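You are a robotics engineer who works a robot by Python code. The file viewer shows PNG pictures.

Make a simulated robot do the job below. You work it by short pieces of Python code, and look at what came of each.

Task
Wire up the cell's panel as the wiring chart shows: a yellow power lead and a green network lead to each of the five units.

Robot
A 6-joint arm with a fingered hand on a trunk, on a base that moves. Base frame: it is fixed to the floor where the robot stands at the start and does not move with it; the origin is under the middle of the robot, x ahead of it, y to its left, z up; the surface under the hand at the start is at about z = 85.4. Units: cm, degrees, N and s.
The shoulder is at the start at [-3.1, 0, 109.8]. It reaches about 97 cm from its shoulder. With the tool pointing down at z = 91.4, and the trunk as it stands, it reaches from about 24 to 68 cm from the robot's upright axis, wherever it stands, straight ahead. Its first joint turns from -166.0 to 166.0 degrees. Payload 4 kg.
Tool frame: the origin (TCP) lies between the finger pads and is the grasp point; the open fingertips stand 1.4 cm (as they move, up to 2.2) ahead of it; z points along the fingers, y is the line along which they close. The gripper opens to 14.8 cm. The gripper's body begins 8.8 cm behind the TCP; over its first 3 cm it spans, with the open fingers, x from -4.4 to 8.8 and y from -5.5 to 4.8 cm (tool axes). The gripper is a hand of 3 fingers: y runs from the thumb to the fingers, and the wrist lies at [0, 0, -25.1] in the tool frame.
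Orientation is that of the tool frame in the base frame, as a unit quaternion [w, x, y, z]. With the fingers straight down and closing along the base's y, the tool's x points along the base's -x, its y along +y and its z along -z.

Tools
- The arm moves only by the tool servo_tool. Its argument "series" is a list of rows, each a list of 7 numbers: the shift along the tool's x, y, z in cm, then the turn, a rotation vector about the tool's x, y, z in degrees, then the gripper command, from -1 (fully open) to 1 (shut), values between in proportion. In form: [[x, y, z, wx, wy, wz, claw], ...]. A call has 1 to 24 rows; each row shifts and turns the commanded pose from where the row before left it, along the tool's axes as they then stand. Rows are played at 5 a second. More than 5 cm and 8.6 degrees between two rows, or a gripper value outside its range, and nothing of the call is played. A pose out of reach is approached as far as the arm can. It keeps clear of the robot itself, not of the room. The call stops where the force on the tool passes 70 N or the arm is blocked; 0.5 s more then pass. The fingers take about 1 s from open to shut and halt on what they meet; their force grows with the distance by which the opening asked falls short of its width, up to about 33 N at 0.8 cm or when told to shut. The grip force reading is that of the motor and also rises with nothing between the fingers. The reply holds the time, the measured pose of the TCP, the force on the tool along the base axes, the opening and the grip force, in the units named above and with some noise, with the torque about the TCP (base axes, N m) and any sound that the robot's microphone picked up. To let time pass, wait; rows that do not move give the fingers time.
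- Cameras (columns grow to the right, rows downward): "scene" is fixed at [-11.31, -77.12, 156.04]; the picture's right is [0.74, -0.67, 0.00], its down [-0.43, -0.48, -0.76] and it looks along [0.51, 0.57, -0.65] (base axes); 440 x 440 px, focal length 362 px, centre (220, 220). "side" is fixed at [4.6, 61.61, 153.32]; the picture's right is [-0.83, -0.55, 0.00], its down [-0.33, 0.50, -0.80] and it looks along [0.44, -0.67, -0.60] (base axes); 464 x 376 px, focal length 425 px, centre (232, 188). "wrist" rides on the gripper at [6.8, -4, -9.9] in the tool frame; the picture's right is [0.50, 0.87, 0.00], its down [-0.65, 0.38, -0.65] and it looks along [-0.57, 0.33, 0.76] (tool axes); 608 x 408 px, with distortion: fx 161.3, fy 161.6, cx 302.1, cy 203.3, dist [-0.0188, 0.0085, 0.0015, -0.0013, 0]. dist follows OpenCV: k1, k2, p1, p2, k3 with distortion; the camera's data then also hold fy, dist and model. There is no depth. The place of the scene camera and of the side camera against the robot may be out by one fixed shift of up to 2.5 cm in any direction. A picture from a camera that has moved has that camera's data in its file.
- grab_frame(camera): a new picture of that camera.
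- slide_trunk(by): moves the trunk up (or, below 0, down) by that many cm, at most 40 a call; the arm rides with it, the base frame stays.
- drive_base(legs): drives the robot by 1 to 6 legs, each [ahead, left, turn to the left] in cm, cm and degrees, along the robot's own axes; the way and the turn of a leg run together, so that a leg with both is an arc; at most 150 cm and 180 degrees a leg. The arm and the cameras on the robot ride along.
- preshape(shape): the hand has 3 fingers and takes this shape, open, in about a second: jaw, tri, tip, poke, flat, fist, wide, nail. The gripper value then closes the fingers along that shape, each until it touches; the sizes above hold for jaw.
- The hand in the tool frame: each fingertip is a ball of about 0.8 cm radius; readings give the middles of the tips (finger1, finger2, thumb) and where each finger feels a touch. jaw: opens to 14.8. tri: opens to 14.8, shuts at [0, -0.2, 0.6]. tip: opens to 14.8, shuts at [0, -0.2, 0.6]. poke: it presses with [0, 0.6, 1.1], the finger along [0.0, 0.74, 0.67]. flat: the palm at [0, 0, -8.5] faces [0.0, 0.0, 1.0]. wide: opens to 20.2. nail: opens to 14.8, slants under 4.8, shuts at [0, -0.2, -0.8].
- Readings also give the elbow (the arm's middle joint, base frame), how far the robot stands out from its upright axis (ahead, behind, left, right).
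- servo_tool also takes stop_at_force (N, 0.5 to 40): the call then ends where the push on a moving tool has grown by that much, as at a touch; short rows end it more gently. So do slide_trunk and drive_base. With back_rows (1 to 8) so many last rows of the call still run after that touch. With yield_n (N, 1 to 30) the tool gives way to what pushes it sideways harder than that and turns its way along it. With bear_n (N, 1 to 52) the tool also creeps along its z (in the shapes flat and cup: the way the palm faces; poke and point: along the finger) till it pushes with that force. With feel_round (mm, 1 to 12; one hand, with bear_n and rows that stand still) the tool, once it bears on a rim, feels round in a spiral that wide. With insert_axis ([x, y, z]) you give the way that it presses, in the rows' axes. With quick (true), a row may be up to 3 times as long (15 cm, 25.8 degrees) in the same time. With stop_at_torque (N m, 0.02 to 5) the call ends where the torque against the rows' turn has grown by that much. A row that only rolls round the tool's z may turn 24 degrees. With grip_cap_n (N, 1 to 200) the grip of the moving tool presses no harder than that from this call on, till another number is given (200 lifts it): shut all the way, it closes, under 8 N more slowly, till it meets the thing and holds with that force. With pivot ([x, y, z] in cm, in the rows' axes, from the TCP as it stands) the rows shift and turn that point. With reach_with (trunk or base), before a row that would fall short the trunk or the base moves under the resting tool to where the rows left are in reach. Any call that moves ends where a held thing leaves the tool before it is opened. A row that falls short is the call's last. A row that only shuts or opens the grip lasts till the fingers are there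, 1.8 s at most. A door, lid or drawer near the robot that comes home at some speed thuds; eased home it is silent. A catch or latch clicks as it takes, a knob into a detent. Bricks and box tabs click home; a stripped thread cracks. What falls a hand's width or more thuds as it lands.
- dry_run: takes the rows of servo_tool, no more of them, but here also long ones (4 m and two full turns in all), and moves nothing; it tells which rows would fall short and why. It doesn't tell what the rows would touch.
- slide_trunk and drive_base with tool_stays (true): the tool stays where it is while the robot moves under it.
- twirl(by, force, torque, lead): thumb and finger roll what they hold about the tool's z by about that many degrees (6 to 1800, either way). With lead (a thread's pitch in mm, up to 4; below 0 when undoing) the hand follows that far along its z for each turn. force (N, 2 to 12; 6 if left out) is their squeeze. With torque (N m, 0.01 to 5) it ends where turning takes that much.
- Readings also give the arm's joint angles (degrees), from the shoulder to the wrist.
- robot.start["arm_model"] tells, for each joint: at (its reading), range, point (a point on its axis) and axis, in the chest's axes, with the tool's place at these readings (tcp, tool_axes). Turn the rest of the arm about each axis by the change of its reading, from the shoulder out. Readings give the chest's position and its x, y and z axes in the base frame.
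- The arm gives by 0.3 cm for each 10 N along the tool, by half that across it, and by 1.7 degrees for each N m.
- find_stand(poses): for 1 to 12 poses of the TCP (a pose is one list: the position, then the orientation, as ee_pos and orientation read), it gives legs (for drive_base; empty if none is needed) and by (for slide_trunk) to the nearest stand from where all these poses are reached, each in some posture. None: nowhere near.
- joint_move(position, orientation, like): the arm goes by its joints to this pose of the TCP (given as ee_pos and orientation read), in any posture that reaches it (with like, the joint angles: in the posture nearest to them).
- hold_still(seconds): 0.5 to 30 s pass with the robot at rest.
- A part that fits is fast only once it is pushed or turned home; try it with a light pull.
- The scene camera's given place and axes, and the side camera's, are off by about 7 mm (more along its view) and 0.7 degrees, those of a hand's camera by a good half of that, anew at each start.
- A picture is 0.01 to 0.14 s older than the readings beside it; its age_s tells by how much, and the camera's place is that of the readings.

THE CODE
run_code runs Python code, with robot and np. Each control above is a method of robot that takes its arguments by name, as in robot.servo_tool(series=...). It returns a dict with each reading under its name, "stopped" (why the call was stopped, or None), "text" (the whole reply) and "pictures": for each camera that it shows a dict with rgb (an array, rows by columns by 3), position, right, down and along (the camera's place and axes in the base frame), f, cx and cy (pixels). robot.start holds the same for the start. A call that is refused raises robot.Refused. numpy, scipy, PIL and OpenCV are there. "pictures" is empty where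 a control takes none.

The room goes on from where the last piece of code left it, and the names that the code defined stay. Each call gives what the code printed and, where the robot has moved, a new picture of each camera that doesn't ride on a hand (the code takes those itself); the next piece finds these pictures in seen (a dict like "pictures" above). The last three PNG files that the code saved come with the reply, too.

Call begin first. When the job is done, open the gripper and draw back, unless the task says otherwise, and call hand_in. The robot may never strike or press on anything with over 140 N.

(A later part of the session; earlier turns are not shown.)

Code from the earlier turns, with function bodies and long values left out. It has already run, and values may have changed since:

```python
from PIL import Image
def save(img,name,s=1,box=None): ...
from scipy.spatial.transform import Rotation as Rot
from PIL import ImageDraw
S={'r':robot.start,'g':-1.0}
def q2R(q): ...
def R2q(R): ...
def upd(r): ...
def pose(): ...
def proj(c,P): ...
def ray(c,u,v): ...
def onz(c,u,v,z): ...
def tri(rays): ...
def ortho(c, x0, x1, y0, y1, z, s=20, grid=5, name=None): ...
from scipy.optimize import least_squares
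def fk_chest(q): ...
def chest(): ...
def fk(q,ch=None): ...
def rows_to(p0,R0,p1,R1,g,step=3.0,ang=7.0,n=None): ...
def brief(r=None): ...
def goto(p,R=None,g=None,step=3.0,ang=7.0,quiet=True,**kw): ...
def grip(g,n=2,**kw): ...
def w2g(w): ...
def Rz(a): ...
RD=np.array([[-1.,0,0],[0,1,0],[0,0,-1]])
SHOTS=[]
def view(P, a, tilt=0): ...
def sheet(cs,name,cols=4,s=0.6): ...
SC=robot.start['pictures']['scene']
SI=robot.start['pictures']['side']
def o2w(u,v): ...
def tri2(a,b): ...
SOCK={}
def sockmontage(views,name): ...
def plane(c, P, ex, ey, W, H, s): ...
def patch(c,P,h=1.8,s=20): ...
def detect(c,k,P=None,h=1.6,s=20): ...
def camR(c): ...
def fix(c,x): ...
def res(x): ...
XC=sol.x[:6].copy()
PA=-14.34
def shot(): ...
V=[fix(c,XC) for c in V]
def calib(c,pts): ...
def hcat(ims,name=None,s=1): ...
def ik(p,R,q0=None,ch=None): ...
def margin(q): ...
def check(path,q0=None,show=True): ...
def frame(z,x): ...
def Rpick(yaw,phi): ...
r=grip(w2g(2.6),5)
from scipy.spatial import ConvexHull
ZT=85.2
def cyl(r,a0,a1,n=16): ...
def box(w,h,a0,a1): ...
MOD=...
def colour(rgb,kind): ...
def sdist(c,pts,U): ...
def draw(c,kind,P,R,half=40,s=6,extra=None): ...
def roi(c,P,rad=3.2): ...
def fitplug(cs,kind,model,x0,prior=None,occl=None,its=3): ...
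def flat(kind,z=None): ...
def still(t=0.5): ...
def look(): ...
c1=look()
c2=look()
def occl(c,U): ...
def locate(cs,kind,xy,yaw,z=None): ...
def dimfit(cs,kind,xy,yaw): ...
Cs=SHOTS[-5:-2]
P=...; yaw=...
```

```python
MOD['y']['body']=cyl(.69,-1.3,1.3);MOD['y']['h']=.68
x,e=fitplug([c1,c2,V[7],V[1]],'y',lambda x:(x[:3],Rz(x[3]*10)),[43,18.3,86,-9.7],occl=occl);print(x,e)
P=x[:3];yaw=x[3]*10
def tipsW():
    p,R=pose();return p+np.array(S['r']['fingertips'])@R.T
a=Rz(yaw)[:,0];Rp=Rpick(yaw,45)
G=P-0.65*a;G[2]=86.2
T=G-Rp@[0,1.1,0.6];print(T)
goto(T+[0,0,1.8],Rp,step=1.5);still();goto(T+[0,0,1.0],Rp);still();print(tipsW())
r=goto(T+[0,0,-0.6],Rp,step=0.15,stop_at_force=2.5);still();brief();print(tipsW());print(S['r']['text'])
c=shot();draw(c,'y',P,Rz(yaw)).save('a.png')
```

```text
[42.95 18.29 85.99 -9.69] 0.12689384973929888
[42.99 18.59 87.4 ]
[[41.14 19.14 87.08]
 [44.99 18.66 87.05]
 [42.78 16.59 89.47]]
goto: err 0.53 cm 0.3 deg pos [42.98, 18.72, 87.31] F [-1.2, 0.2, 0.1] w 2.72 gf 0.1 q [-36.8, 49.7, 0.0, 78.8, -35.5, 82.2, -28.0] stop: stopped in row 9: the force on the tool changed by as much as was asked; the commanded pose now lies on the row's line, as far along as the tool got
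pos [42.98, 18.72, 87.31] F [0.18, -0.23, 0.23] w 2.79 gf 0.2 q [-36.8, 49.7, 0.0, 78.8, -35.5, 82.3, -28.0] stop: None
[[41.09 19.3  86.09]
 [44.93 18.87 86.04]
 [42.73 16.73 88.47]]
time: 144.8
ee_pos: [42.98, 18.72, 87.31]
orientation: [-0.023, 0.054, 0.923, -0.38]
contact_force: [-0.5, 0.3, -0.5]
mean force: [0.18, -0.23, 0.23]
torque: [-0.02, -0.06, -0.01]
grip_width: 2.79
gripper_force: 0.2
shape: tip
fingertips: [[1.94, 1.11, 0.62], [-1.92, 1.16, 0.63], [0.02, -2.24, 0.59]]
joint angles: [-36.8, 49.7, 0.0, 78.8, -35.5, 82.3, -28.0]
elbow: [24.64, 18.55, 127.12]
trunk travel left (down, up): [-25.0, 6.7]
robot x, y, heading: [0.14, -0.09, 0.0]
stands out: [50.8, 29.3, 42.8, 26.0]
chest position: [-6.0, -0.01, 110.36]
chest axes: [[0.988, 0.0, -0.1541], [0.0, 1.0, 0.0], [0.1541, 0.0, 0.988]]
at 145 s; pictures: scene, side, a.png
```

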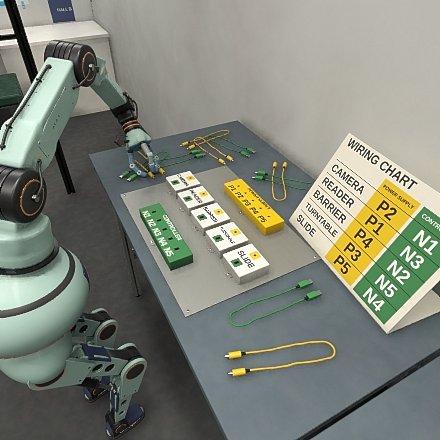

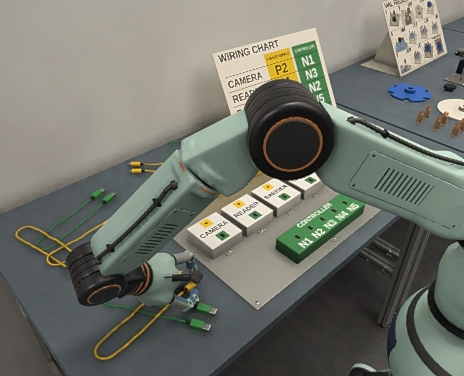

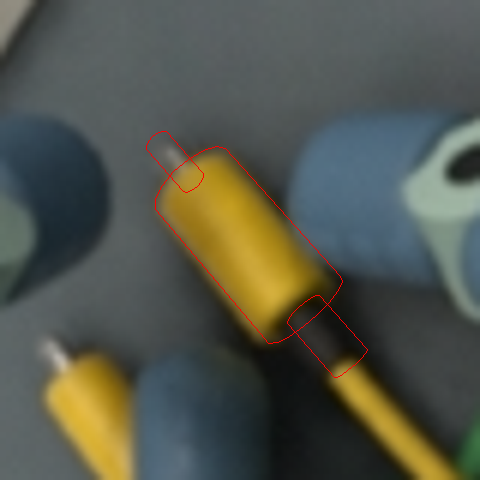

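```python
def rel(d,g=None,n=1,**kw):
    if g is not None: S['g']=g
    p,R=pose();return upd(robot.servo_tool(series=[[float(v) for v in R.T@np.array(d,float)/n]+[0,0,0,S['g']]]*n,**kw))
def hand():
    r=S['r'];print('tips',r['fingertips'],'w',r['grip_width'],'gf',r['gripper_force'],'F',r.get('mean force',r['contact_force']),{k:v for k,v in r.items() if 'touch' in k or 'sound' in k},r['stopped'])
rel([0,0,-0.12],w2g(2.0),2);still();hand();ca=shot()
grip(1,3,grip_cap_n=8);still();hand();cb=shot();print(S['r']['text']);print(tipsW())
hcat([draw(c,'y',P,Rz(yaw),extra=c['tp']+c['tips']@c['tR'].T) for c in (ca,cb)],'a.png')
```

```text
tips [[1.51, 0.86, 0.63], [-1.6, 0.85, 0.62], [0.0, -1.74, 0.58]] w 2.06 gf 0.0 F [0.11, -0.24, 0.21] {} None
tips [[1.13, 0.46, 0.5], [-1.03, 0.38, 0.48], [0.01, -0.43, 0.38]] w 0.52 gf 8.0 F [-0.11, 0.0, 0.01] {'touch': [[0.62, 0.66, 0.64], [-0.56, 0.4, 0.6], None]} None
time: 149.2
ee_pos: [42.98, 18.72, 87.3]
orientation: [-0.023, 0.054, 0.923, -0.38]
contact_force: [0.1, -0.3, -0.6]
mean force: [-0.11, 0.0, 0.01]
torque: [-0.02, 0.0, 0.01]
grip_width: 0.52
gripper_force: 8.0
shape: tip
fingertips: [[1.13, 0.46, 0.5], [-1.03, 0.38, 0.48], [0.01, -0.43, 0.38]]
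touch: [[0.62, 0.66, 0.64], [-0.56, 0.4, 0.6], -]
joint angles: [-36.8, 49.7, 0.0, 78.8, -35.5, 82.3, -28.0]
elbow: [24.64, 18.55, 127.12]
trunk travel left (down, up): [-25.0, 6.7]
robot x, y, heading: [0.14, -0.09, 0.0]
stands out: [50.8, 29.3, 42.8, 26.0]
chest position: [-6.0, -0.01, 110.36]
chest axes: [[0.988, 0.0, -0.1542], [0.0, 1.0, 0.0], [0.1542, 0.0, 0.988]]
[[41.85 18.83 86.62]
 [43.99 18.53 86.69]
 [42.9  18.15 87.33]]
at 149 s; pictures: scene, side, a.png
```

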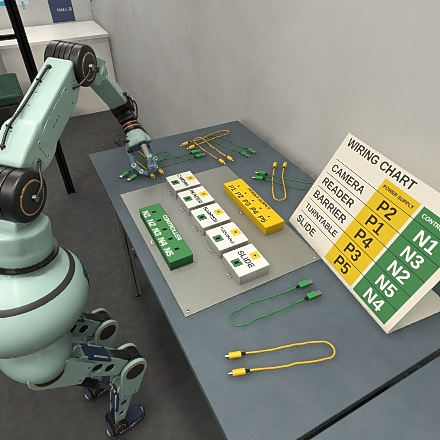

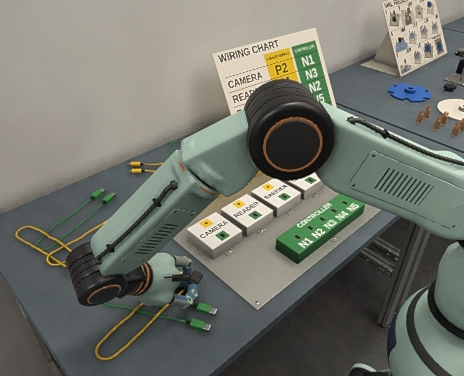

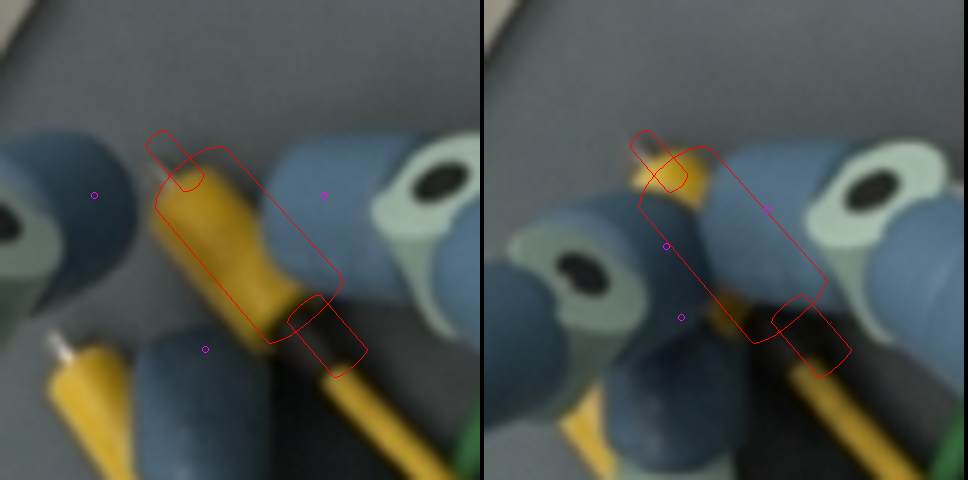

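```python
grip(w2g(2.2),3);grip(w2g(1.7),2);still();hand();print(tipsW())
r=rel([0,0,-0.8],None,8,stop_at_force=3);still();hand();print(tipsW());ca=shot()
r=rel([0,0,-0.15],None,1);still();hand();print(tipsW())
grip(1,3,grip_cap_n=8);still();hand();cb=shot();print(tipsW())
hcat([draw(c,'y',P,Rz(yaw),extra=c['tp']+c['tips']@c['tR'].T) for c in (ca,cb)],'a.png')
```

```text
tips [[1.41, 0.93, 0.59], [-1.39, 0.78, 0.66], [0.02, -1.57, 0.6]] w 1.61 gf 0.0 F [0.28, 0.01, 0.23] {} None
[[41.61 19.13 86.24]
 [44.37 18.65 86.29]
 [42.78 17.2  87.99]]
tips [[1.36, 0.81, 0.6], [-1.39, 0.78, 0.66], [0.02, -1.57, 0.6]] w 1.68 gf 0.0 F [-0.31, -0.23, 2.13] {'touch': [[0.95, 1.07, 1.47], [-0.97, 1.13, 1.5], None]} None
[[41.73 19.04 85.81]
 [44.45 18.66 85.78]
 [42.86 17.21 87.48]]
tips [[1.39, 0.74, 0.61], [-1.34, 0.71, 0.63], [0.02, -1.57, 0.6]] w 1.59 gf 0.2 F [-0.18, 0.42, 5.42] {'touch': [[1.06, 1.07, 1.48], [-0.99, 1.0, 1.52], None]} None
[[41.69 19.03 85.82]
 [44.4  18.67 85.82]
 [42.86 17.25 87.45]]
tips [[1.18, 0.48, 0.55], [-1.22, 0.39, 0.6], [0.06, -0.91, 0.5]] w 0.7 gf 8.0 F [-0.19, 0.39, 1.92] {'touch': [[0.59, 0.49, 0.6], [-0.59, 0.47, 0.63], [0.02, -0.38, 0.9]]} None
[[41.83 18.77 85.86]
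 [44.2  18.39 85.89]
 [42.83 17.7  86.88]]
at 158 s; pictures: scene, side, a.png
```

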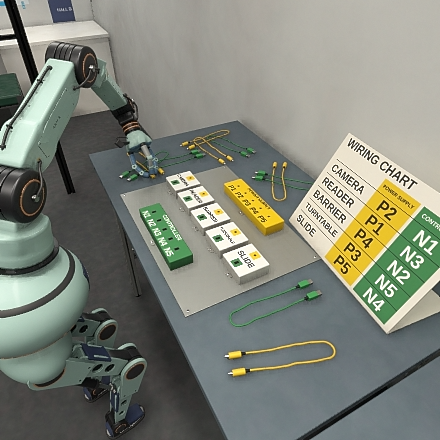

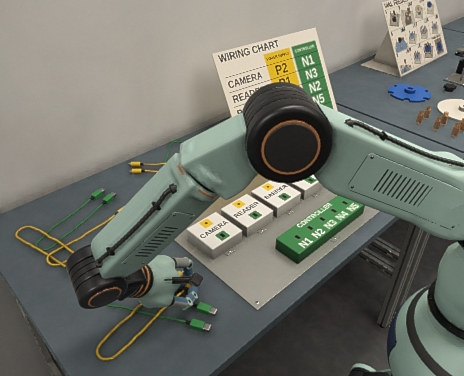

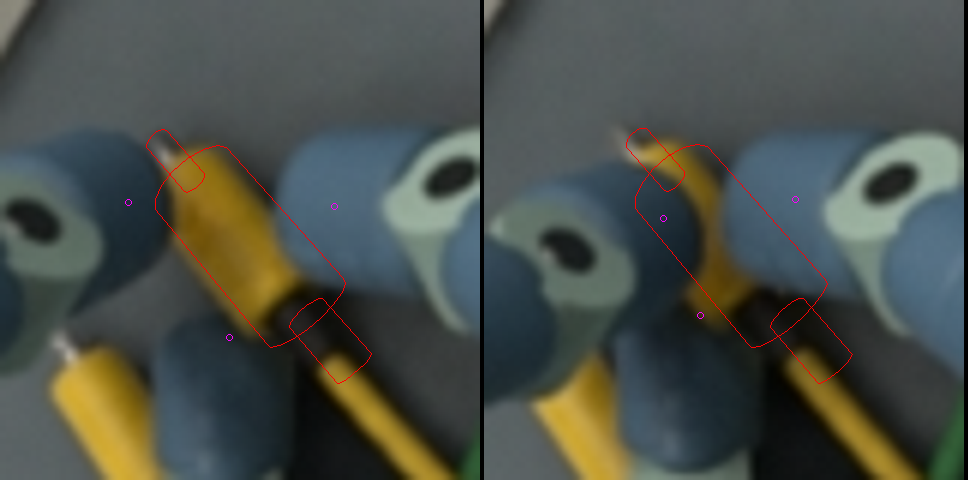

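```python
rel([0,0,1.5],None,3);still();hand();c1=shot()
cs=[c1]
for f in (14,22):
    grip(1,3,grip_cap_n=f);still();hand();cs.append(shot())
def handview(c,half=45,s=5): return draw(c,'y',c['tp']+c['tR']@[0,0,1],None,half,s,extra=c['tp']+c['tips']@c['tR'].T)
hcat([handview(c) for c in cs],'a.png')
```

```text
tips [[1.18, 0.48, 0.55], [-1.14, 0.47, 0.56], [-0.02, -0.73, 0.55]] w 0.5 gf 7.7 F [0.24, -0.23, -0.34] {'touch': [[0.69, 0.45, 0.67], [-0.57, 0.4, 0.72], [0.03, -0.15, 0.86]]} None
tips [[1.15, 0.54, 0.61], [-1.09, 0.41, 0.59], [-0.06, -0.47, 0.43]] w 0.57 gf 13.8 F [-0.31, 0.06, -0.17] {'touch': [[0.68, 0.43, 0.59], [-0.58, 0.67, 0.65], [0.03, -0.21, 0.73]]} None
tips [[0.69, 0.27, 0.63], [-0.97, 0.06, 0.66], [-0.01, 0.08, 0.29]] w 0.0 gf 22.0 F [0.22, -0.09, -0.11] {} None
at 163 s; pictures: scene, side, a.png
```

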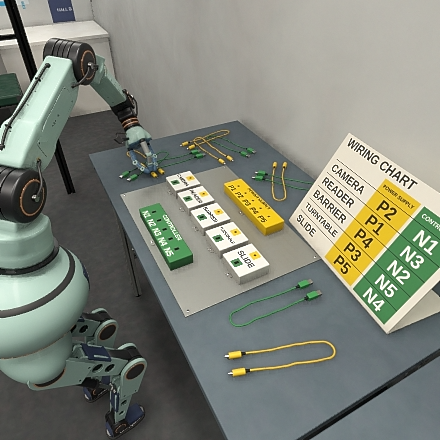

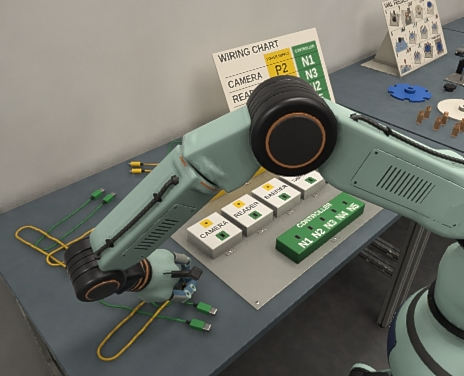

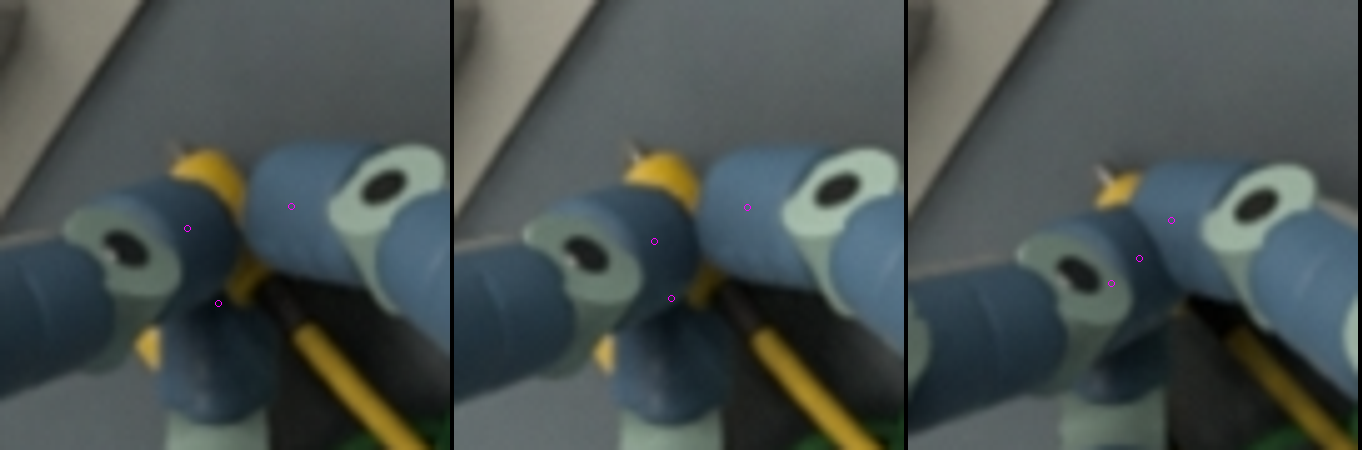

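```python
grip(w2g(3),2,grip_cap_n=8)
goto([43,19,100]);goto([43,10,104],Rpick(-97,90));grip(-1,4)
V2=[]
path=[([44,2,99],Rpick(-104,50)),([40,-12,99],Rpick(-104,50)),([46,-8,99],Rpick(-14,50)),([33,-10,99],Rpick(-14,60)),([52,-14,99],Rpick(-14,50)),([42,-14,99],Rpick(70,55)),([46,0,99],Rpick(70,55))]
path2=[([42,-12,101],Rz(-40)@RD),([42,-12,100],Rz(-40)@RD@Rot.from_rotvec(np.radians(30)*np.array([0.5,0.866,0])).as_matrix()),([42,-12,100],Rz(-130)@RD@Rot.from_rotvec(np.radians(30)*np.array([0.5,0.866,0])).as_matrix()),([40,-10,100],Rz(-220)@RD@Rot.from_rotvec(np.radians(30)*np.array([0.5,0.866,0])).as_matrix())]
print(check(path),check(path2))
```

```text
[44  2 99] [-20.  28.   0.  94. -36.  78. -39.] margin 37 err 0.00 j6min 67
[ 40 -12  99] [ -5.  19.   0. 110. -43.  65. -45.] margin 37 err 0.00 j6min 65
[46 -8 99] [   7.    4.    0.  135. -156.    9.  -18.] margin 8 err 0.00 j6min 9
[ 33 -10  99] [  18.  -10.    0.  148. -131.   -5.  -50.] margin -1 err 0.00 j6min 5
[ 52 -14  99] [  15.   12.    0.  122.  -37.   -4. -143.] margin 11 err 0.00 j6min 3
[ 42 -14  99] [  36.   21.    0.  106. -136.  -65. -132.] margin 24 err 0.00 j6min 18
[46  0 99] [  18.   17.    0.  111. -131.  -54. -121.] margin 33 err 0.00 j6min 54
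[ 42 -12 101] [ 16.  12.   0. 106.   3.  53. -68.] margin 40 err 0.00 j6min 53
[ 42 -12 100] [ 14.  32.   0.  79.  -0.  90. -65.] margin 25 err 0.00 j6min 90
[ 42 -12 100] [ 31.  20.   0. 103.  36.  66. -11.] margin 26 err 0.00 j6min 66
[ 40 -10 100] [ 15.  -3.   0. 137.  31.   9.  86.] margin 10 err 0.00 j6min 9
False True
at 170 s; pictures: scene, side
```

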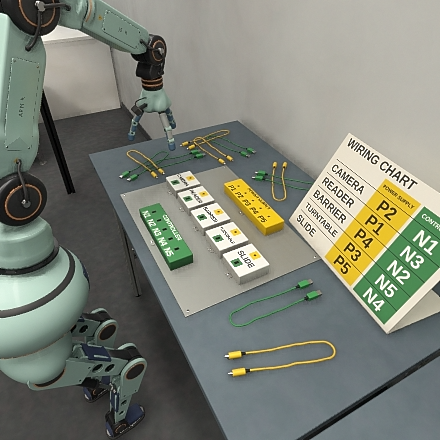

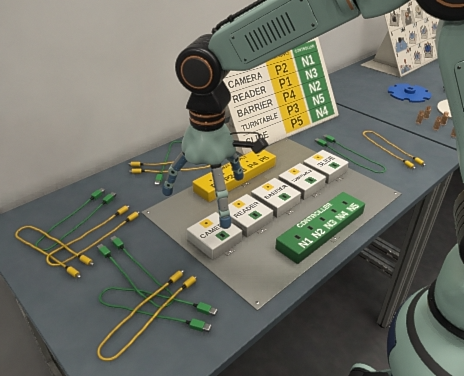

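```python
def tl(a,t): return Rz(a)@RD@Rot.from_rotvec(np.radians(t)*np.array([0.5,0.866,0])).as_matrix()
path=[([44,2,99],Rpick(-104,50)),([40,-12,99],Rpick(-104,50)),([33,-4,99],Rpick(-104,50)),([50,-6,99],Rpick(-104,50)),([40,-10,100],tl(-40,40)),([30,-12,100],tl(-40,40)),([44,-4,100],tl(-130,35)),([40,-16,100],tl(-130,35)),([40,-10,102],tl(-130,0)),([42,-14,100],tl(-130,-25)),([42,0,102],tl(-60,0))]
if check(path,show=False):
    for p,R in path:
        goto(p,R);still();c=robot.grab_frame(camera='wrist')['pictures']['wrist'];V2.append(fix(c,XC))
    VV=V+V2;OBS=[]
    for i,c in enumerate(VV):
        for k in SOCK:
            d=detect(c,k)
            if d is not None and np.linalg.norm(c['position']-SOCK[k])<33: OBS.append((i,k,d[0],d[2]))
    print(len(OBS))
    def socks(y):
        ux=Rz(y[0])@[1,0,0];uy=Rz(y[0])@[0,1,0];out={}
        for j,g in enumerate('YGPN'):
            for i in range(5): out[g+str(i+1)]=ux*y[2+3*j]+uy*(y[3+3*j]+y[4+3*j]*(i-2))+[0,0,y[1]]
        return out
    nv=len(VV)
    def res(x):
        cs=[fix(fix(c,x[:6]),x[20+6*i:26+6*i]) for i,c in enumerate(VV)];P=socks(x[6:20])
        return np.concatenate([(proj(cs[i],P[k])[0]-uv)/.25 for i,k,uv,_ in OBS]+[x[:6]*1.0,x[20:]/np.tile([.05,.05,.05,.12,.12,.12],nv)])
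    x0=np.concatenate([np.zeros(6),[PA,89.33,46.82,-4.7,-10.17,41.31,-4.7,-10.17,58.77,-4.7,-4.38,29.82,-4.7,-4.38],np.zeros(6*nv)])
    sol=least_squares(res,x0,loss='soft_l1',max_nfev=15)
    print(sol.x[:6],sol.x[6:20],np.std(sol.fun));print(sol.x[20:].reshape(-1,6).std(0))
```

```text
226
[-0.   -0.28  0.32  0.02  0.06  0.02] [-14.3   88.9   46.83  -4.72 -10.19  41.33  -4.72 -10.19  58.76  -4.73  -4.4   29.81  -4.71  -4.39] 0.38802391093443034
[0.03 0.03 0.04 0.05 0.07 0.04]
at 194 s; pictures: scene, side
```

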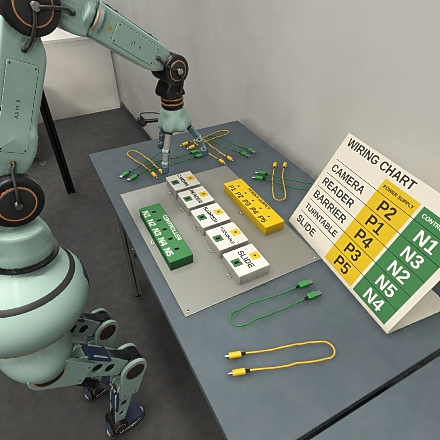

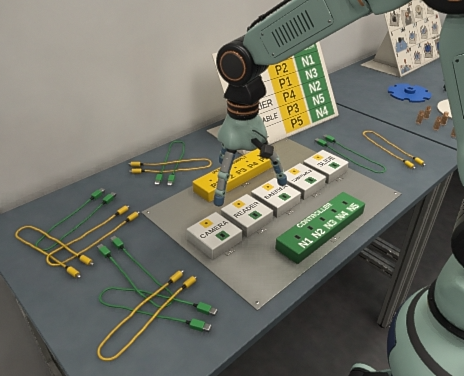

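```python
dX=sol.x[:6].copy();XC=XC+dX;SOCK=socks(sol.x[6:20]);PA=sol.x[6];PX=Rz(PA)@[1,0,0];PY=Rz(PA)@[0,1,0];ZS=88.9;ZT=85.03
XSI=calib(SI,dict(Y1=(709,393),Y5=(1212,516),G1=(692,461),G5=(1197,585),P1=(888,280),P5=(1105,332),N1=(802,638),N5=(1019,692)))
XSC=calib(SC,dict(Y1=(607,391),Y5=(1105,518),G1=(590,459),G5=(1087,585),P1=(786,283),P5=(1001,335),N1=(696,635),N5=(909,689)))
MOD['y']['body']=cyl(.66,-1.3,1.3);MOD['y']['h']=.6
MOD['g']['body']=box(1.52,1.2,-1.3,1.3);MOD['g']['h']=.58
UP=np.array([0,0,1.])
goto([44,20,96],Rpick(-97,70));c1=look()
goto([43,20,94],Rpick(-97,45),g=w2g(6));c2=look()
P,yaw=locate([c1],'y',[43,18.3],-97);P,yaw=locate([c2],'y',P,yaw)
x,e=fitplug([c1,c2],'y',lambda x:(x[:3],Rz(x[3]*10)),list(P)+[yaw/10],occl=occl);print(x,e)
hcat([draw(c,'y',P,Rz(yaw),30,6) for c in (c1,c2)]+[ortho(c1,35,53,12,32,85.5,20,5)],'a.png')
```

```text
[-0.16  0.45  0.91  0.22  0.53  0.41] 0.32687641606577245
[ 0.94  1.02 -1.01  0.14  0.05 -0.03] 0.28433042540189035
plug [43.87 17.44 85.63] yaw -95.6 rms 0.182
plug [43.86 17.27 85.63] yaw -99.0 rms 0.115
[43.65 17.53 86.24 -9.73] 0.13785779678970358
at 199 s; pictures: scene, side, a.png
```

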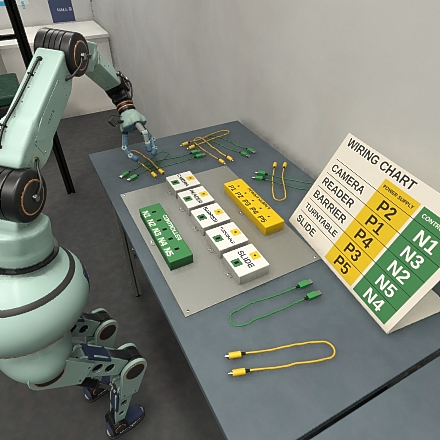

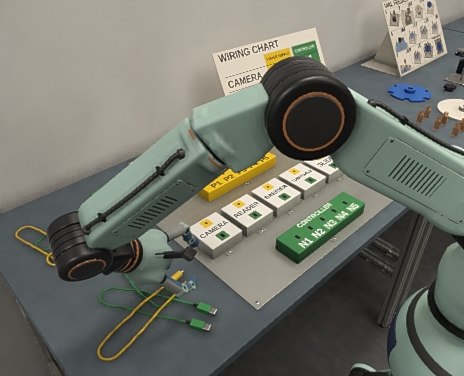

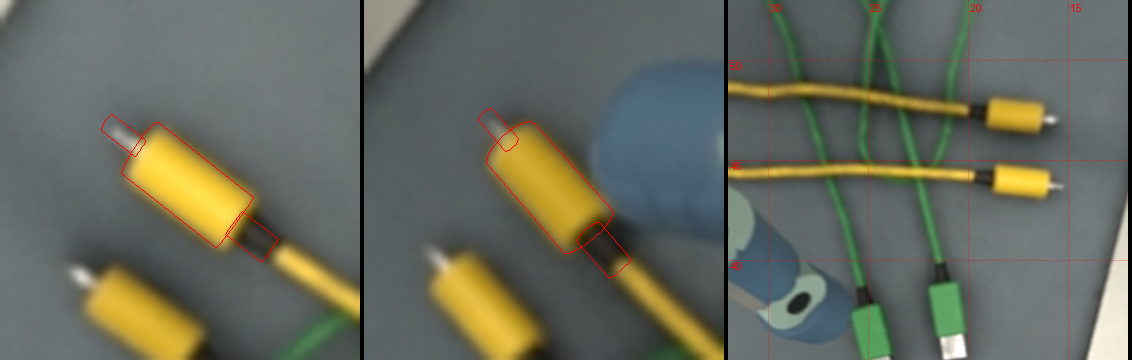

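```python
def fine(p,R=None,tol=0.08,n=2,**kw):
    r=goto(p,R,**kw)
    for i in range(n):
        if r['stopped']: break
        still();p1,R1=pose()
        if np.linalg.norm(p1-p)<tol: break
        r=goto(p,R if R is not None else R1)
    return r
def pick(P,yaw,kind,phi=32,back=0.6,cap=7,z=None,press=0.15):
    z=ZT if z is None else z
    a=Rz(yaw)[:,0];Rp=Rpick(yaw,phi);w1=1.75 if kind=='y' else 2.05
    G=np.array(P)-back*a;G[2]=z+0.8
    T=G-Rp@[0,0.55,0.6]
    goto(T+UP*3,Rp,g=w2g(w1+0.6));fine(T+UP*1.2,Rp)
    goto(T+UP*0.75,Rp);grip(w2g(w1),2)
    r=rel([0,0,-1.2],None,8,stop_at_force=3.5);still();print('down: tips z',tipsW()[:,2],'F',S['r']['mean force'])
    rel([0,0,-press],None,1)
    grip(1,3,grip_cap_n=cap);still();hand();print('tips z',tipsW()[:,2])
P=np.array([43.86,17.37,85.63]);yaw=-97.5
pick(P,yaw,'y');ca=shot()
rel([0,0,1.5],None,3);still();hand();cb=shot()
still(3);hand();cc=shot()
hcat([draw(ca,'y',P,Rz(yaw),45,5),handview(cb),handview(cc)],'a.png')
```

```text
down: tips z [86.38 85.8  88.36] F [0.04, 1.47, 6.12]
tips [[1.1, 0.45, 0.5], [-0.98, 0.38, 0.5], [-0.03, -0.17, 0.5]] w 0.12 gf 4.3 F [-0.06, 0.13, 1.54] {'touch': [[0.58, 0.53, 0.73], None, None]} None
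tips z [86.53 86.56 87.04]
tips [[0.89, 0.63, 0.51], [-0.84, 0.39, 0.46], [-0.04, -0.18, 0.39]] w 0.09 gf 7.3 F [-0.51, -0.31, 0.07] {} None
tips [[0.89, 0.63, 0.51], [-0.84, 0.39, 0.46], [-0.04, -0.18, 0.39]] w 0.11 gf 7.0 F [0.02, 0.13, 0.07] {} None
at 215 s; pictures: scene, side, a.png
```

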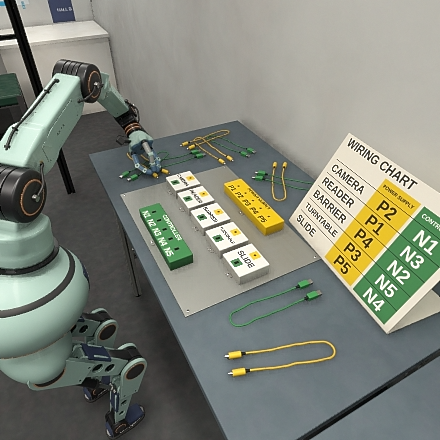

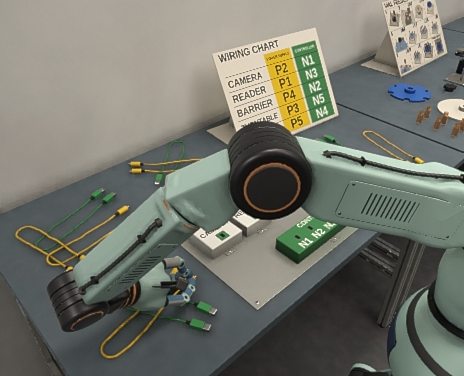

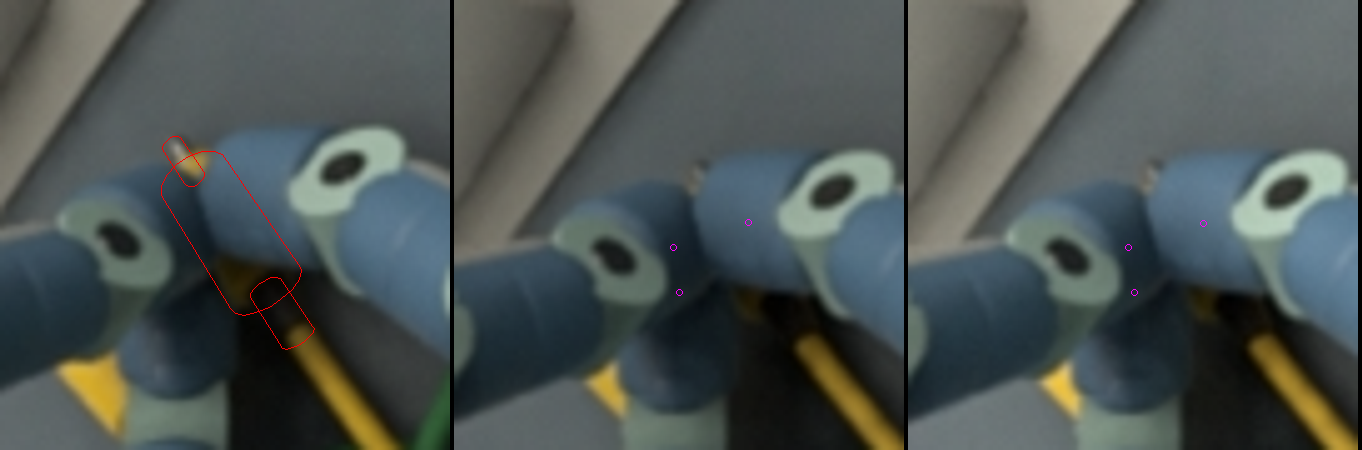

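```python
def pick(P,yaw,kind,phi=45,back=0.6,cap=7,z=None,press=0.15):
    z=ZT if z is None else z
    a=Rz(yaw)[:,0];Rp=Rpick(yaw,phi);w1=1.75 if kind=='y' else 2.05
    G=np.array(P)-back*a;G[2]=z+0.8
    T=G-Rp@[0,0.55,0.6]
    goto(T+UP*3,Rp,g=w2g(w1+0.6));fine(T+UP*1.2,Rp)
    goto(T+UP*0.75,Rp);grip(w2g(w1),3)
    r=rel([0,0,-1.2],None,8,stop_at_force=3.5);still();tz=tipsW()[:,2];print('down: tips z',tz);hand()
    if max(tz[:2])>z+1.02: print('NOT DOWN');return False
    rel([0,0,-press],None,1)
    grip(1,3,grip_cap_n=cap);still();hand();print('tips z',tipsW()[:,2]);return True
grip(w2g(3),2);rel([0,0,3],None,2)
goto([43,20,94],Rpick(-97,45),g=w2g(6));c2=look()
P,yaw=locate([c2],'y',P,yaw)
P[1]+=0.1;yaw+=1.5
if pick(P,yaw,'y'):
    ca=shot();rel([0,0,1.5],None,3);still();hand();cb=shot()
    still(3);hand();cc=shot()
    hcat([draw(ca,'y',P,Rz(yaw),45,5),handview(cb),handview(cc)],'a.png')
```

```text
plug [44.05 17.11 85.63] yaw -98.0 rms 0.115
down: tips z [85.82 85.75 87.52]
tips [[1.43, 0.77, 0.54], [-1.44, 0.8, 0.61], [-0.02, -1.72, 0.64]] w 1.71 gf 0.1 F [-0.5, -0.57, 2.03] {'touch': [None, [-3.12, 1.88, -0.14], None]} None
tips [[1.09, 0.5, 0.6], [-1.24, 0.43, 0.57], [0.07, -0.59, 0.42]] w 0.59 gf 6.6 F [-0.04, 0.77, 2.93] {'touch': [[0.46, 0.57, 0.69], [-0.68, 0.5, 0.69], [0.04, -0.14, 0.85]]} None
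tips z [86.04 86.1  86.93]
tips [[1.11, 0.32, 0.57], [-1.24, 0.43, 0.57], [-0.06, -0.56, 0.39]] w 0.56 gf 7.2 F [-0.02, 0.22, 0.09] {'touch': [[0.51, 0.51, 0.71], [-0.6, 0.52, 0.71], [0.03, 0.01, 0.7]]} None
tips [[1.11, 0.32, 0.57], [-1.24, 0.43, 0.57], [-0.06, -0.56, 0.39]] w 0.56 gf 7.1 F [-0.01, -0.1, 0.07] {'touch': [[0.45, 0.5, 0.7], [-0.67, 0.43, 0.73], [0.01, 0.0, 0.67]]} None
at 234 s; pictures: scene, side, a.png
```

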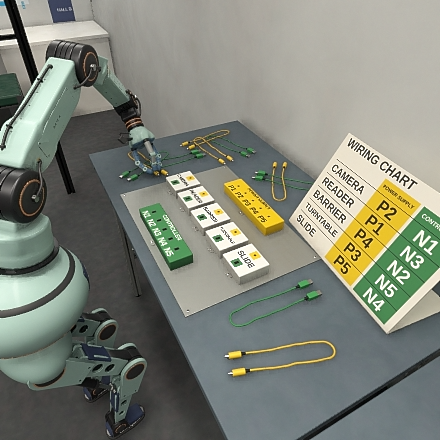

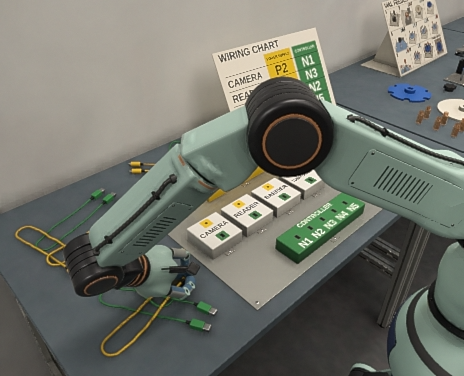

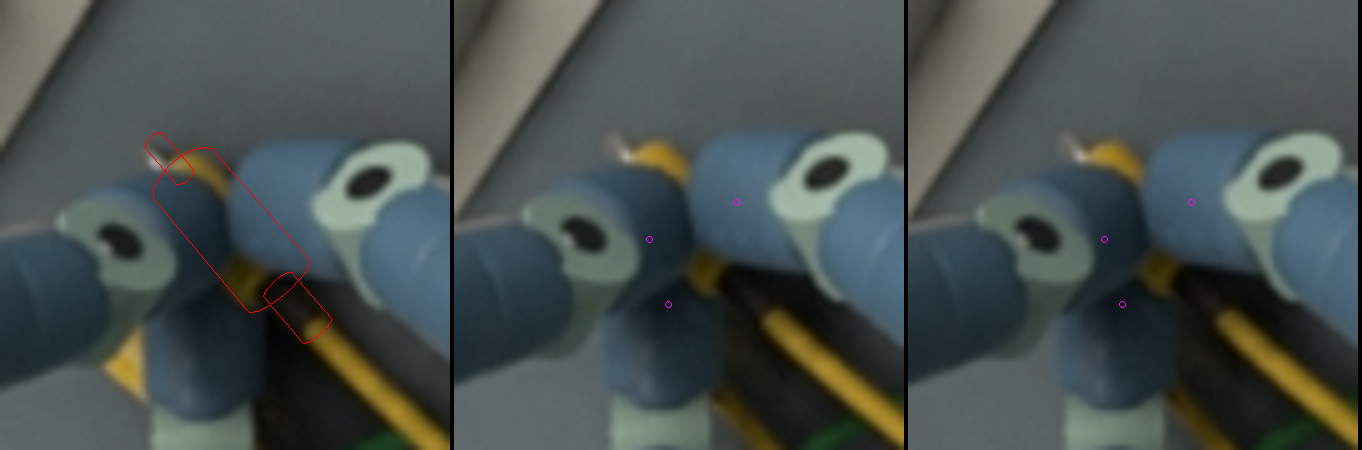

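```python
def hvpix(c,x,y,half=45,s=5):
    u,v=proj(c,c['tp']+c['tR']@[0,0,1])[0];return np.array([int(u)-half+x/s-.5,int(v)-half+y/s-.5])
def Rplug(ang,side=0,roll=0):
    # plug axes in the tool frame; ang = angle of the plug axis from tool z toward the thumb
    a=np.radians(ang);x=np.array([0,-np.sin(a),np.cos(a)]);y=np.array([1.,0,0]);R=np.stack([x,y,np.cross(x,y)],1)
    return R@Rz(side)@Rot.from_euler('x',roll,degrees=True).as_matrix()
def inhand_pts(c,kind,pin,boot):
    L=MOD[kind]['L'];tips=c['tips']
    def f(x):
        R=Rplug(x[3]*10,x[4]*10);a=R[:,0];W=lambda q:c['tp']+c['tR']@q
        d=[np.linalg.norm(np.cross(t-x[:3],a)) for t in tips]
        return np.concatenate([(proj(c,W(x[:3]+L*a))[0]-pin)/.7,(proj(c,W(x[:3]-2.3*a))[0]-boot)/1.0,[(d[0]-1.2)/.08,(d[1]-1.2)/.08,(d[2]-1.15)/.12,x[4]/.5]])
    s=least_squares(f,[0,0,1.2,4.5,0]);print('in hand',s.x*[1,1,1,10,10],'res',s.fun);return s.x[:3],Rplug(s.x[3]*10,s.x[4]*10)
Ph,Rh=inhand_pts(cc,'y',hvpix(cc,158,137),hvpix(cc,313,316))
print('pin in tool',Ph+2.2*Rh[:,0])
draw(cc,'y',cc['tp']+cc['tR']@Ph,cc['tR']@Rh,45,6).save('a.png')
```

```text
in hand [-0.1   0.04  1.42 40.61 -3.03] res [ 0.02 -0.14  0.03  0.1   0.23  0.12 -0.17 -0.61]
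pin in tool [-0.22 -1.39  3.09]
at 234 s; pictures: a.png
```

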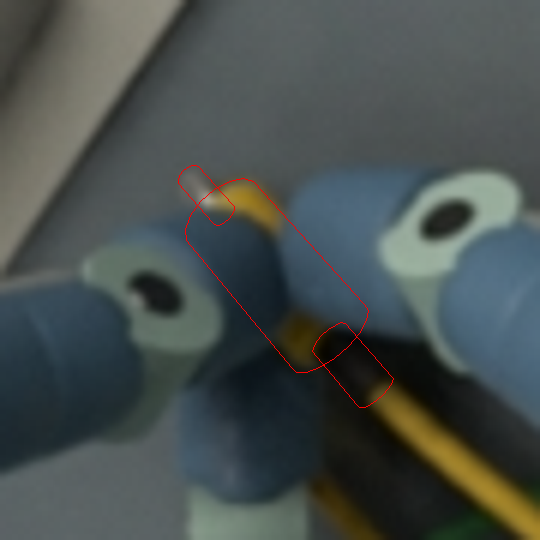

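```python
def Rins(yaw,Rh):
    X=Rpick(yaw,90)[:,0];dn=-UP;return np.stack([dn,X,np.cross(dn,X)],1)@Rh.T
def Tins(k,h,yaw,Ph,Rh,kind):
    R=Rins(yaw,Rh);return SOCK[k]+UP*h-R@(Ph+MOD[kind]['L']*Rh[:,0]),R
def fixed(name):
    return fix(robot.grab_frame(camera=name)['pictures'][name],XSI if name=='side' else XSC)
def overlay(kind,Ph,Rh,k=None,name='a.png',c=None):
    c=c or shot();P=c['tp']+c['tR']@Ph;R=c['tR']@Rh;ex=None if k is None else [SOCK[k]]
    hcat([draw(c,kind,P,R,45,6,extra=ex),draw(fixed('side'),kind,P,R,25,9,extra=ex),draw(fixed('scene'),kind,P,R,22,9,extra=ex)],name);return c
T,R=Tins('Y2',1.2,PA-90,Ph,Rh,'y');p,R0=pose()
path=[(p+[0,-2,7],R0),(np.array([45,6,97]),Rpick(-100,90)),(T+UP*3,R),(T,R)]
if check(path):
    for p_,R_ in path: 
        r=goto(p_,R_,step=1.5,ang=4)
        if r['stopped']: break
    still();hand();c=overlay('y',Ph,Rh,'Y2')
```

```text
[44.1 15.9 95.1] [-35.  41.   0.  81. -36.  87. -33.] margin 28 err 0.00 j6min 87
[45  6 97] [ -8.  17.   0. 105.  -2.  49. -72.] margin 42 err 0.00 j6min 49
[46.4 -7.2 96.4] [  27.   28.    0.  100.   47.   67. -131.] margin 41 err 0.00 j6min 51
[46.4 -7.2 93.4] [  27.   31.    0.  100.   49.   65. -133.] margin 39 err 0.00 j6min 65
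tips [[1.06, 0.41, 0.62], [-1.05, 0.3, 0.45], [0.0, -0.43, 0.37]] w 0.51 gf 7.0 F [-0.27, 0.05, -0.44] {'touch': [[0.48, 0.49, 0.63], [-0.59, 0.45, 0.6], [0.08, -0.04, 0.63]]} None
at 244 s; pictures: scene, side, a.png
```

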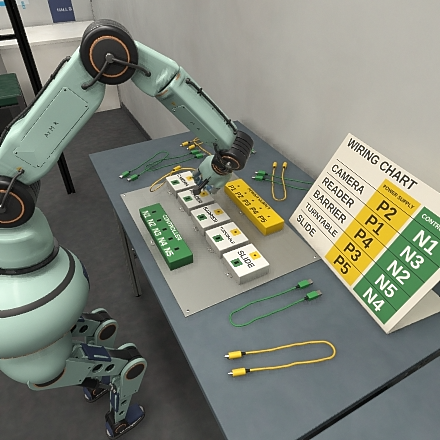

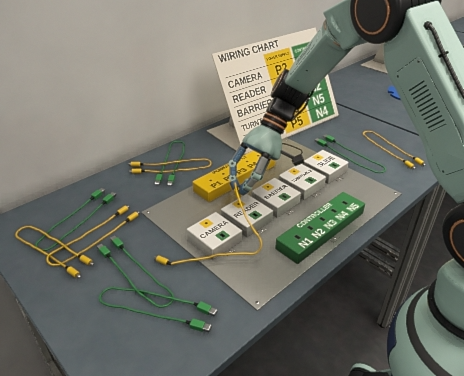

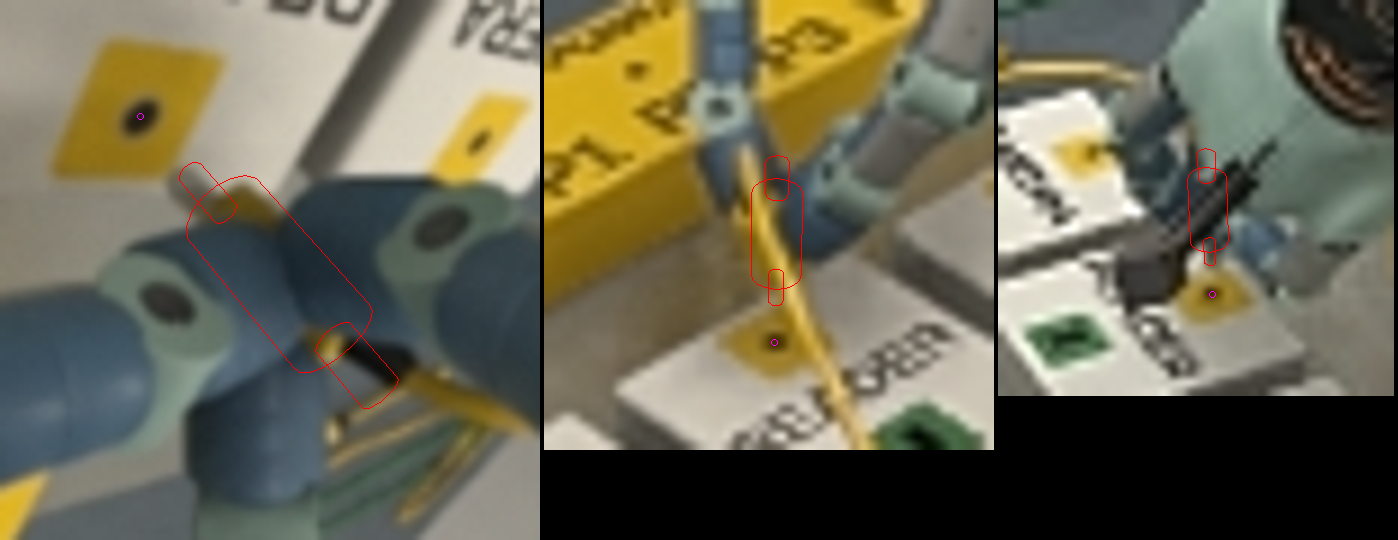

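```python
Ph,Rh=inhand_pts(c,'y',hvpix(c,172,178,45,6),hvpix(c,408,375,45,6))
P=c['tp']+c['tR']@Ph;R=c['tR']@Rh
si=fixed('side')
hcat([draw(c,'y',P,R,40,7),draw(si,'y',P,R,25,10),draw(si,'y',P,None,25,10)],'a.png',0.9)
```

```text
in hand [-0.11  0.13  1.41 53.34 -5.05] res [-0.13 -0.25  0.1   0.37 -0.    0.01  0.19 -1.01]
at 244 s; pictures: a.png
```

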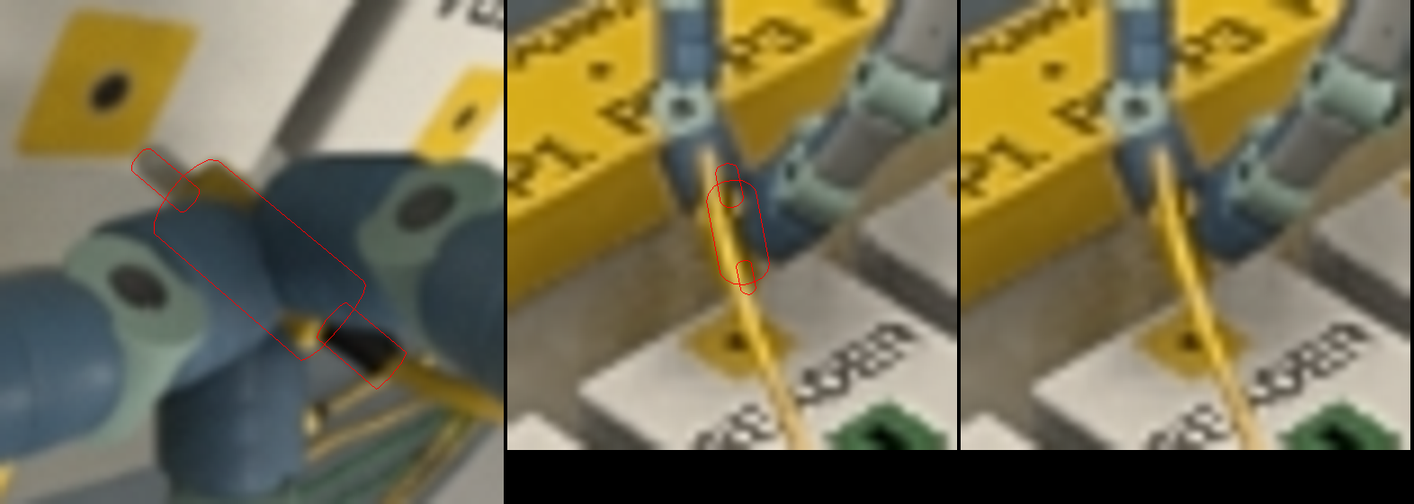

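```python
def pinW(kind):
    p,R=pose();return p+R@(Ph+MOD[kind]['L']*Rh[:,0])
p,R=pose();print(pinW('y'),SOCK['Y2'])
fine(p+SOCK['Y2']+UP*0.25-pinW('y'),R,step=0.5);still();c1=shot();print(pinW('y'))
r=rel([0,0,-0.9],None,9,stop_at_force=2);still();hand();c2=shot();print(pinW('y'))
hcat([draw(c,'y',c['tp']+c['tR']@Ph,c['tR']@Rh,40,7,extra=[SOCK['Y2']]) for c in (c1,c2)],'a.png')
```

```text
[46.67 -6.7  90.43] [46.73 -6.27 88.9 ]
[46.77 -6.23 89.18]
tips [[0.98, 0.3, 0.48], [-1.01, 0.41, 0.5], [0.03, -0.46, 0.27]] w 0.49 gf 6.4 F [0.07, 0.48, -0.21] {'touch': [[0.62, 0.4, 1.12], [-0.6, 0.45, 1.18], None]} None
[46.8  -6.28 88.8 ]
at 249 s; pictures: scene, side, a.png
```

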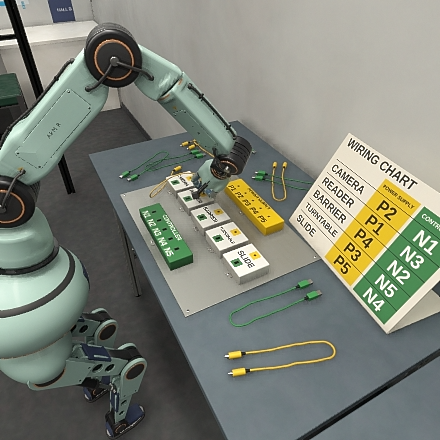

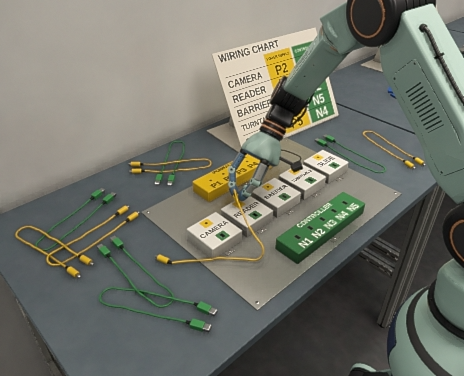

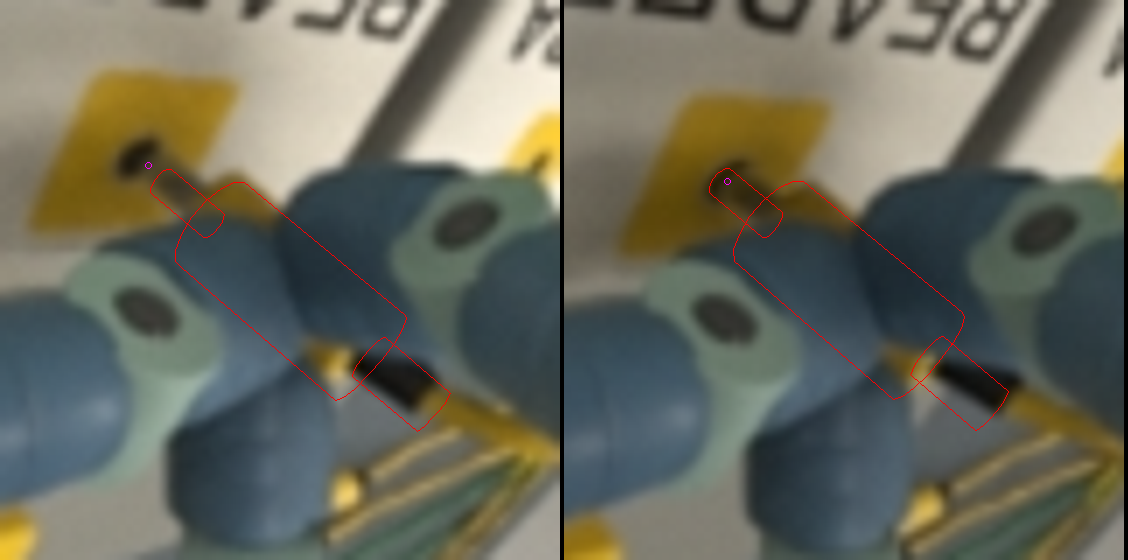

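```python
cs=[]
for d in ([0,-0.35,-0.15],[0,-0.3,-0.2],[0,0,-0.3]):
    d=PY*d[1]+UP*d[2]
    r=rel(d,None,3,stop_at_force=4);still();hand();cs.append(shot())
hcat([handview(c,40,6) for c in cs],'a.png')
```

```text
tips [[0.98, 0.3, 0.48], [-1.01, 0.4, 0.55], [0.03, -0.46, 0.27]] w 0.49 gf 7.0 F [0.1, 0.83, 1.95] {'touch': [[0.63, 0.51, 1.08], [-0.59, 0.69, 1.2], None]} None
tips [[0.83, 0.36, 0.7], [-0.72, 0.43, 0.64], [-0.1, -0.37, 0.55]] w 0.02 gf 7.5 F [0.57, 0.32, 0.09] {} None
tips [[0.67, 0.44, 0.74], [-0.73, 0.44, 0.59], [-0.03, -0.38, 0.45]] w 0.02 gf 6.9 F [0.22, 0.05, 0.16] {} None
at 254 s; pictures: scene, side, a.png
```

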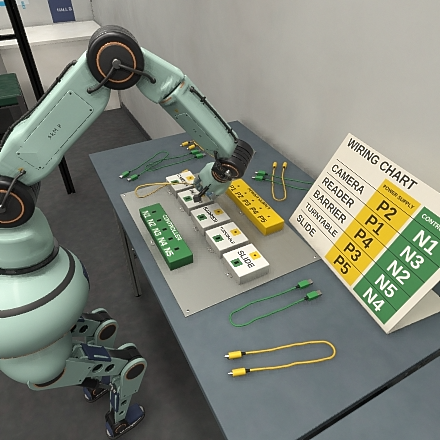

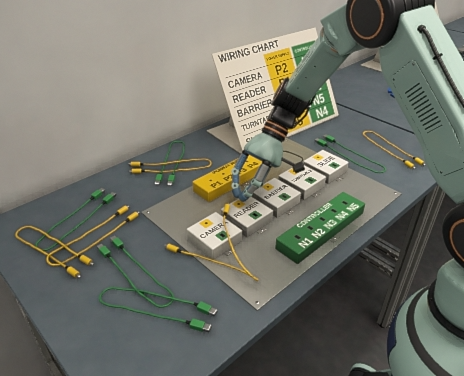

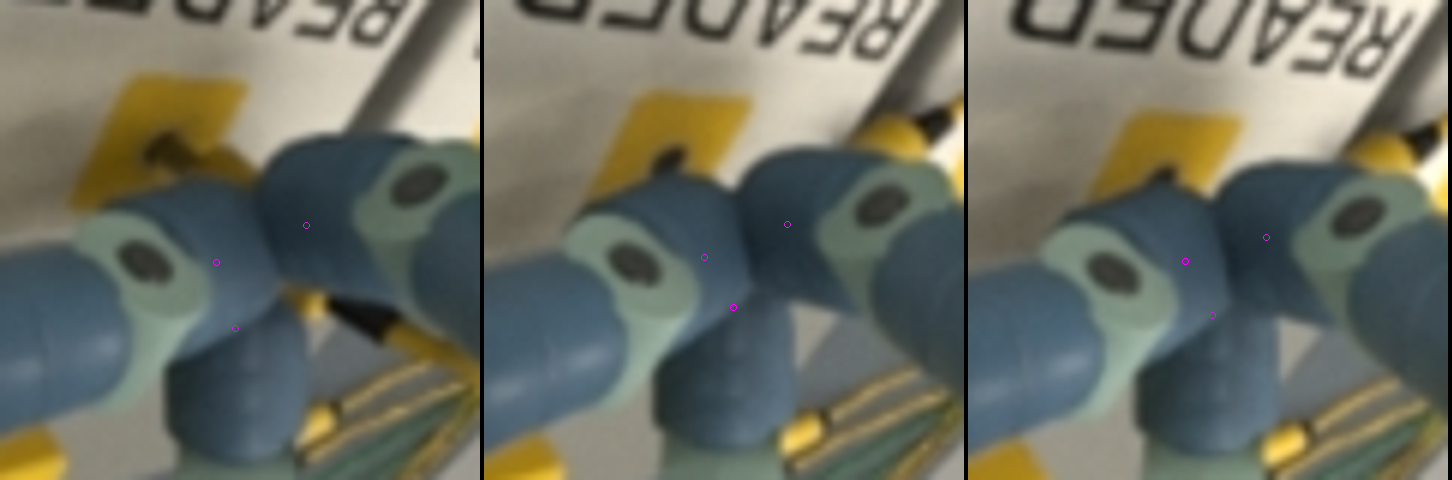

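```python
grip(w2g(3),2);rel([0,0,5],None,2)
goto([46,4,100],Rpick(-104,90),g=w2g(9));goto([44,8,100],tl(-40,15));c=look()
hcat([ortho(c,28,60,-8,26,85.7,20,5),ortho(c,40,55,-8,6,89.2,40,1)],'a.png')
```

```text
at 259 s; pictures: scene, side, a.png
```

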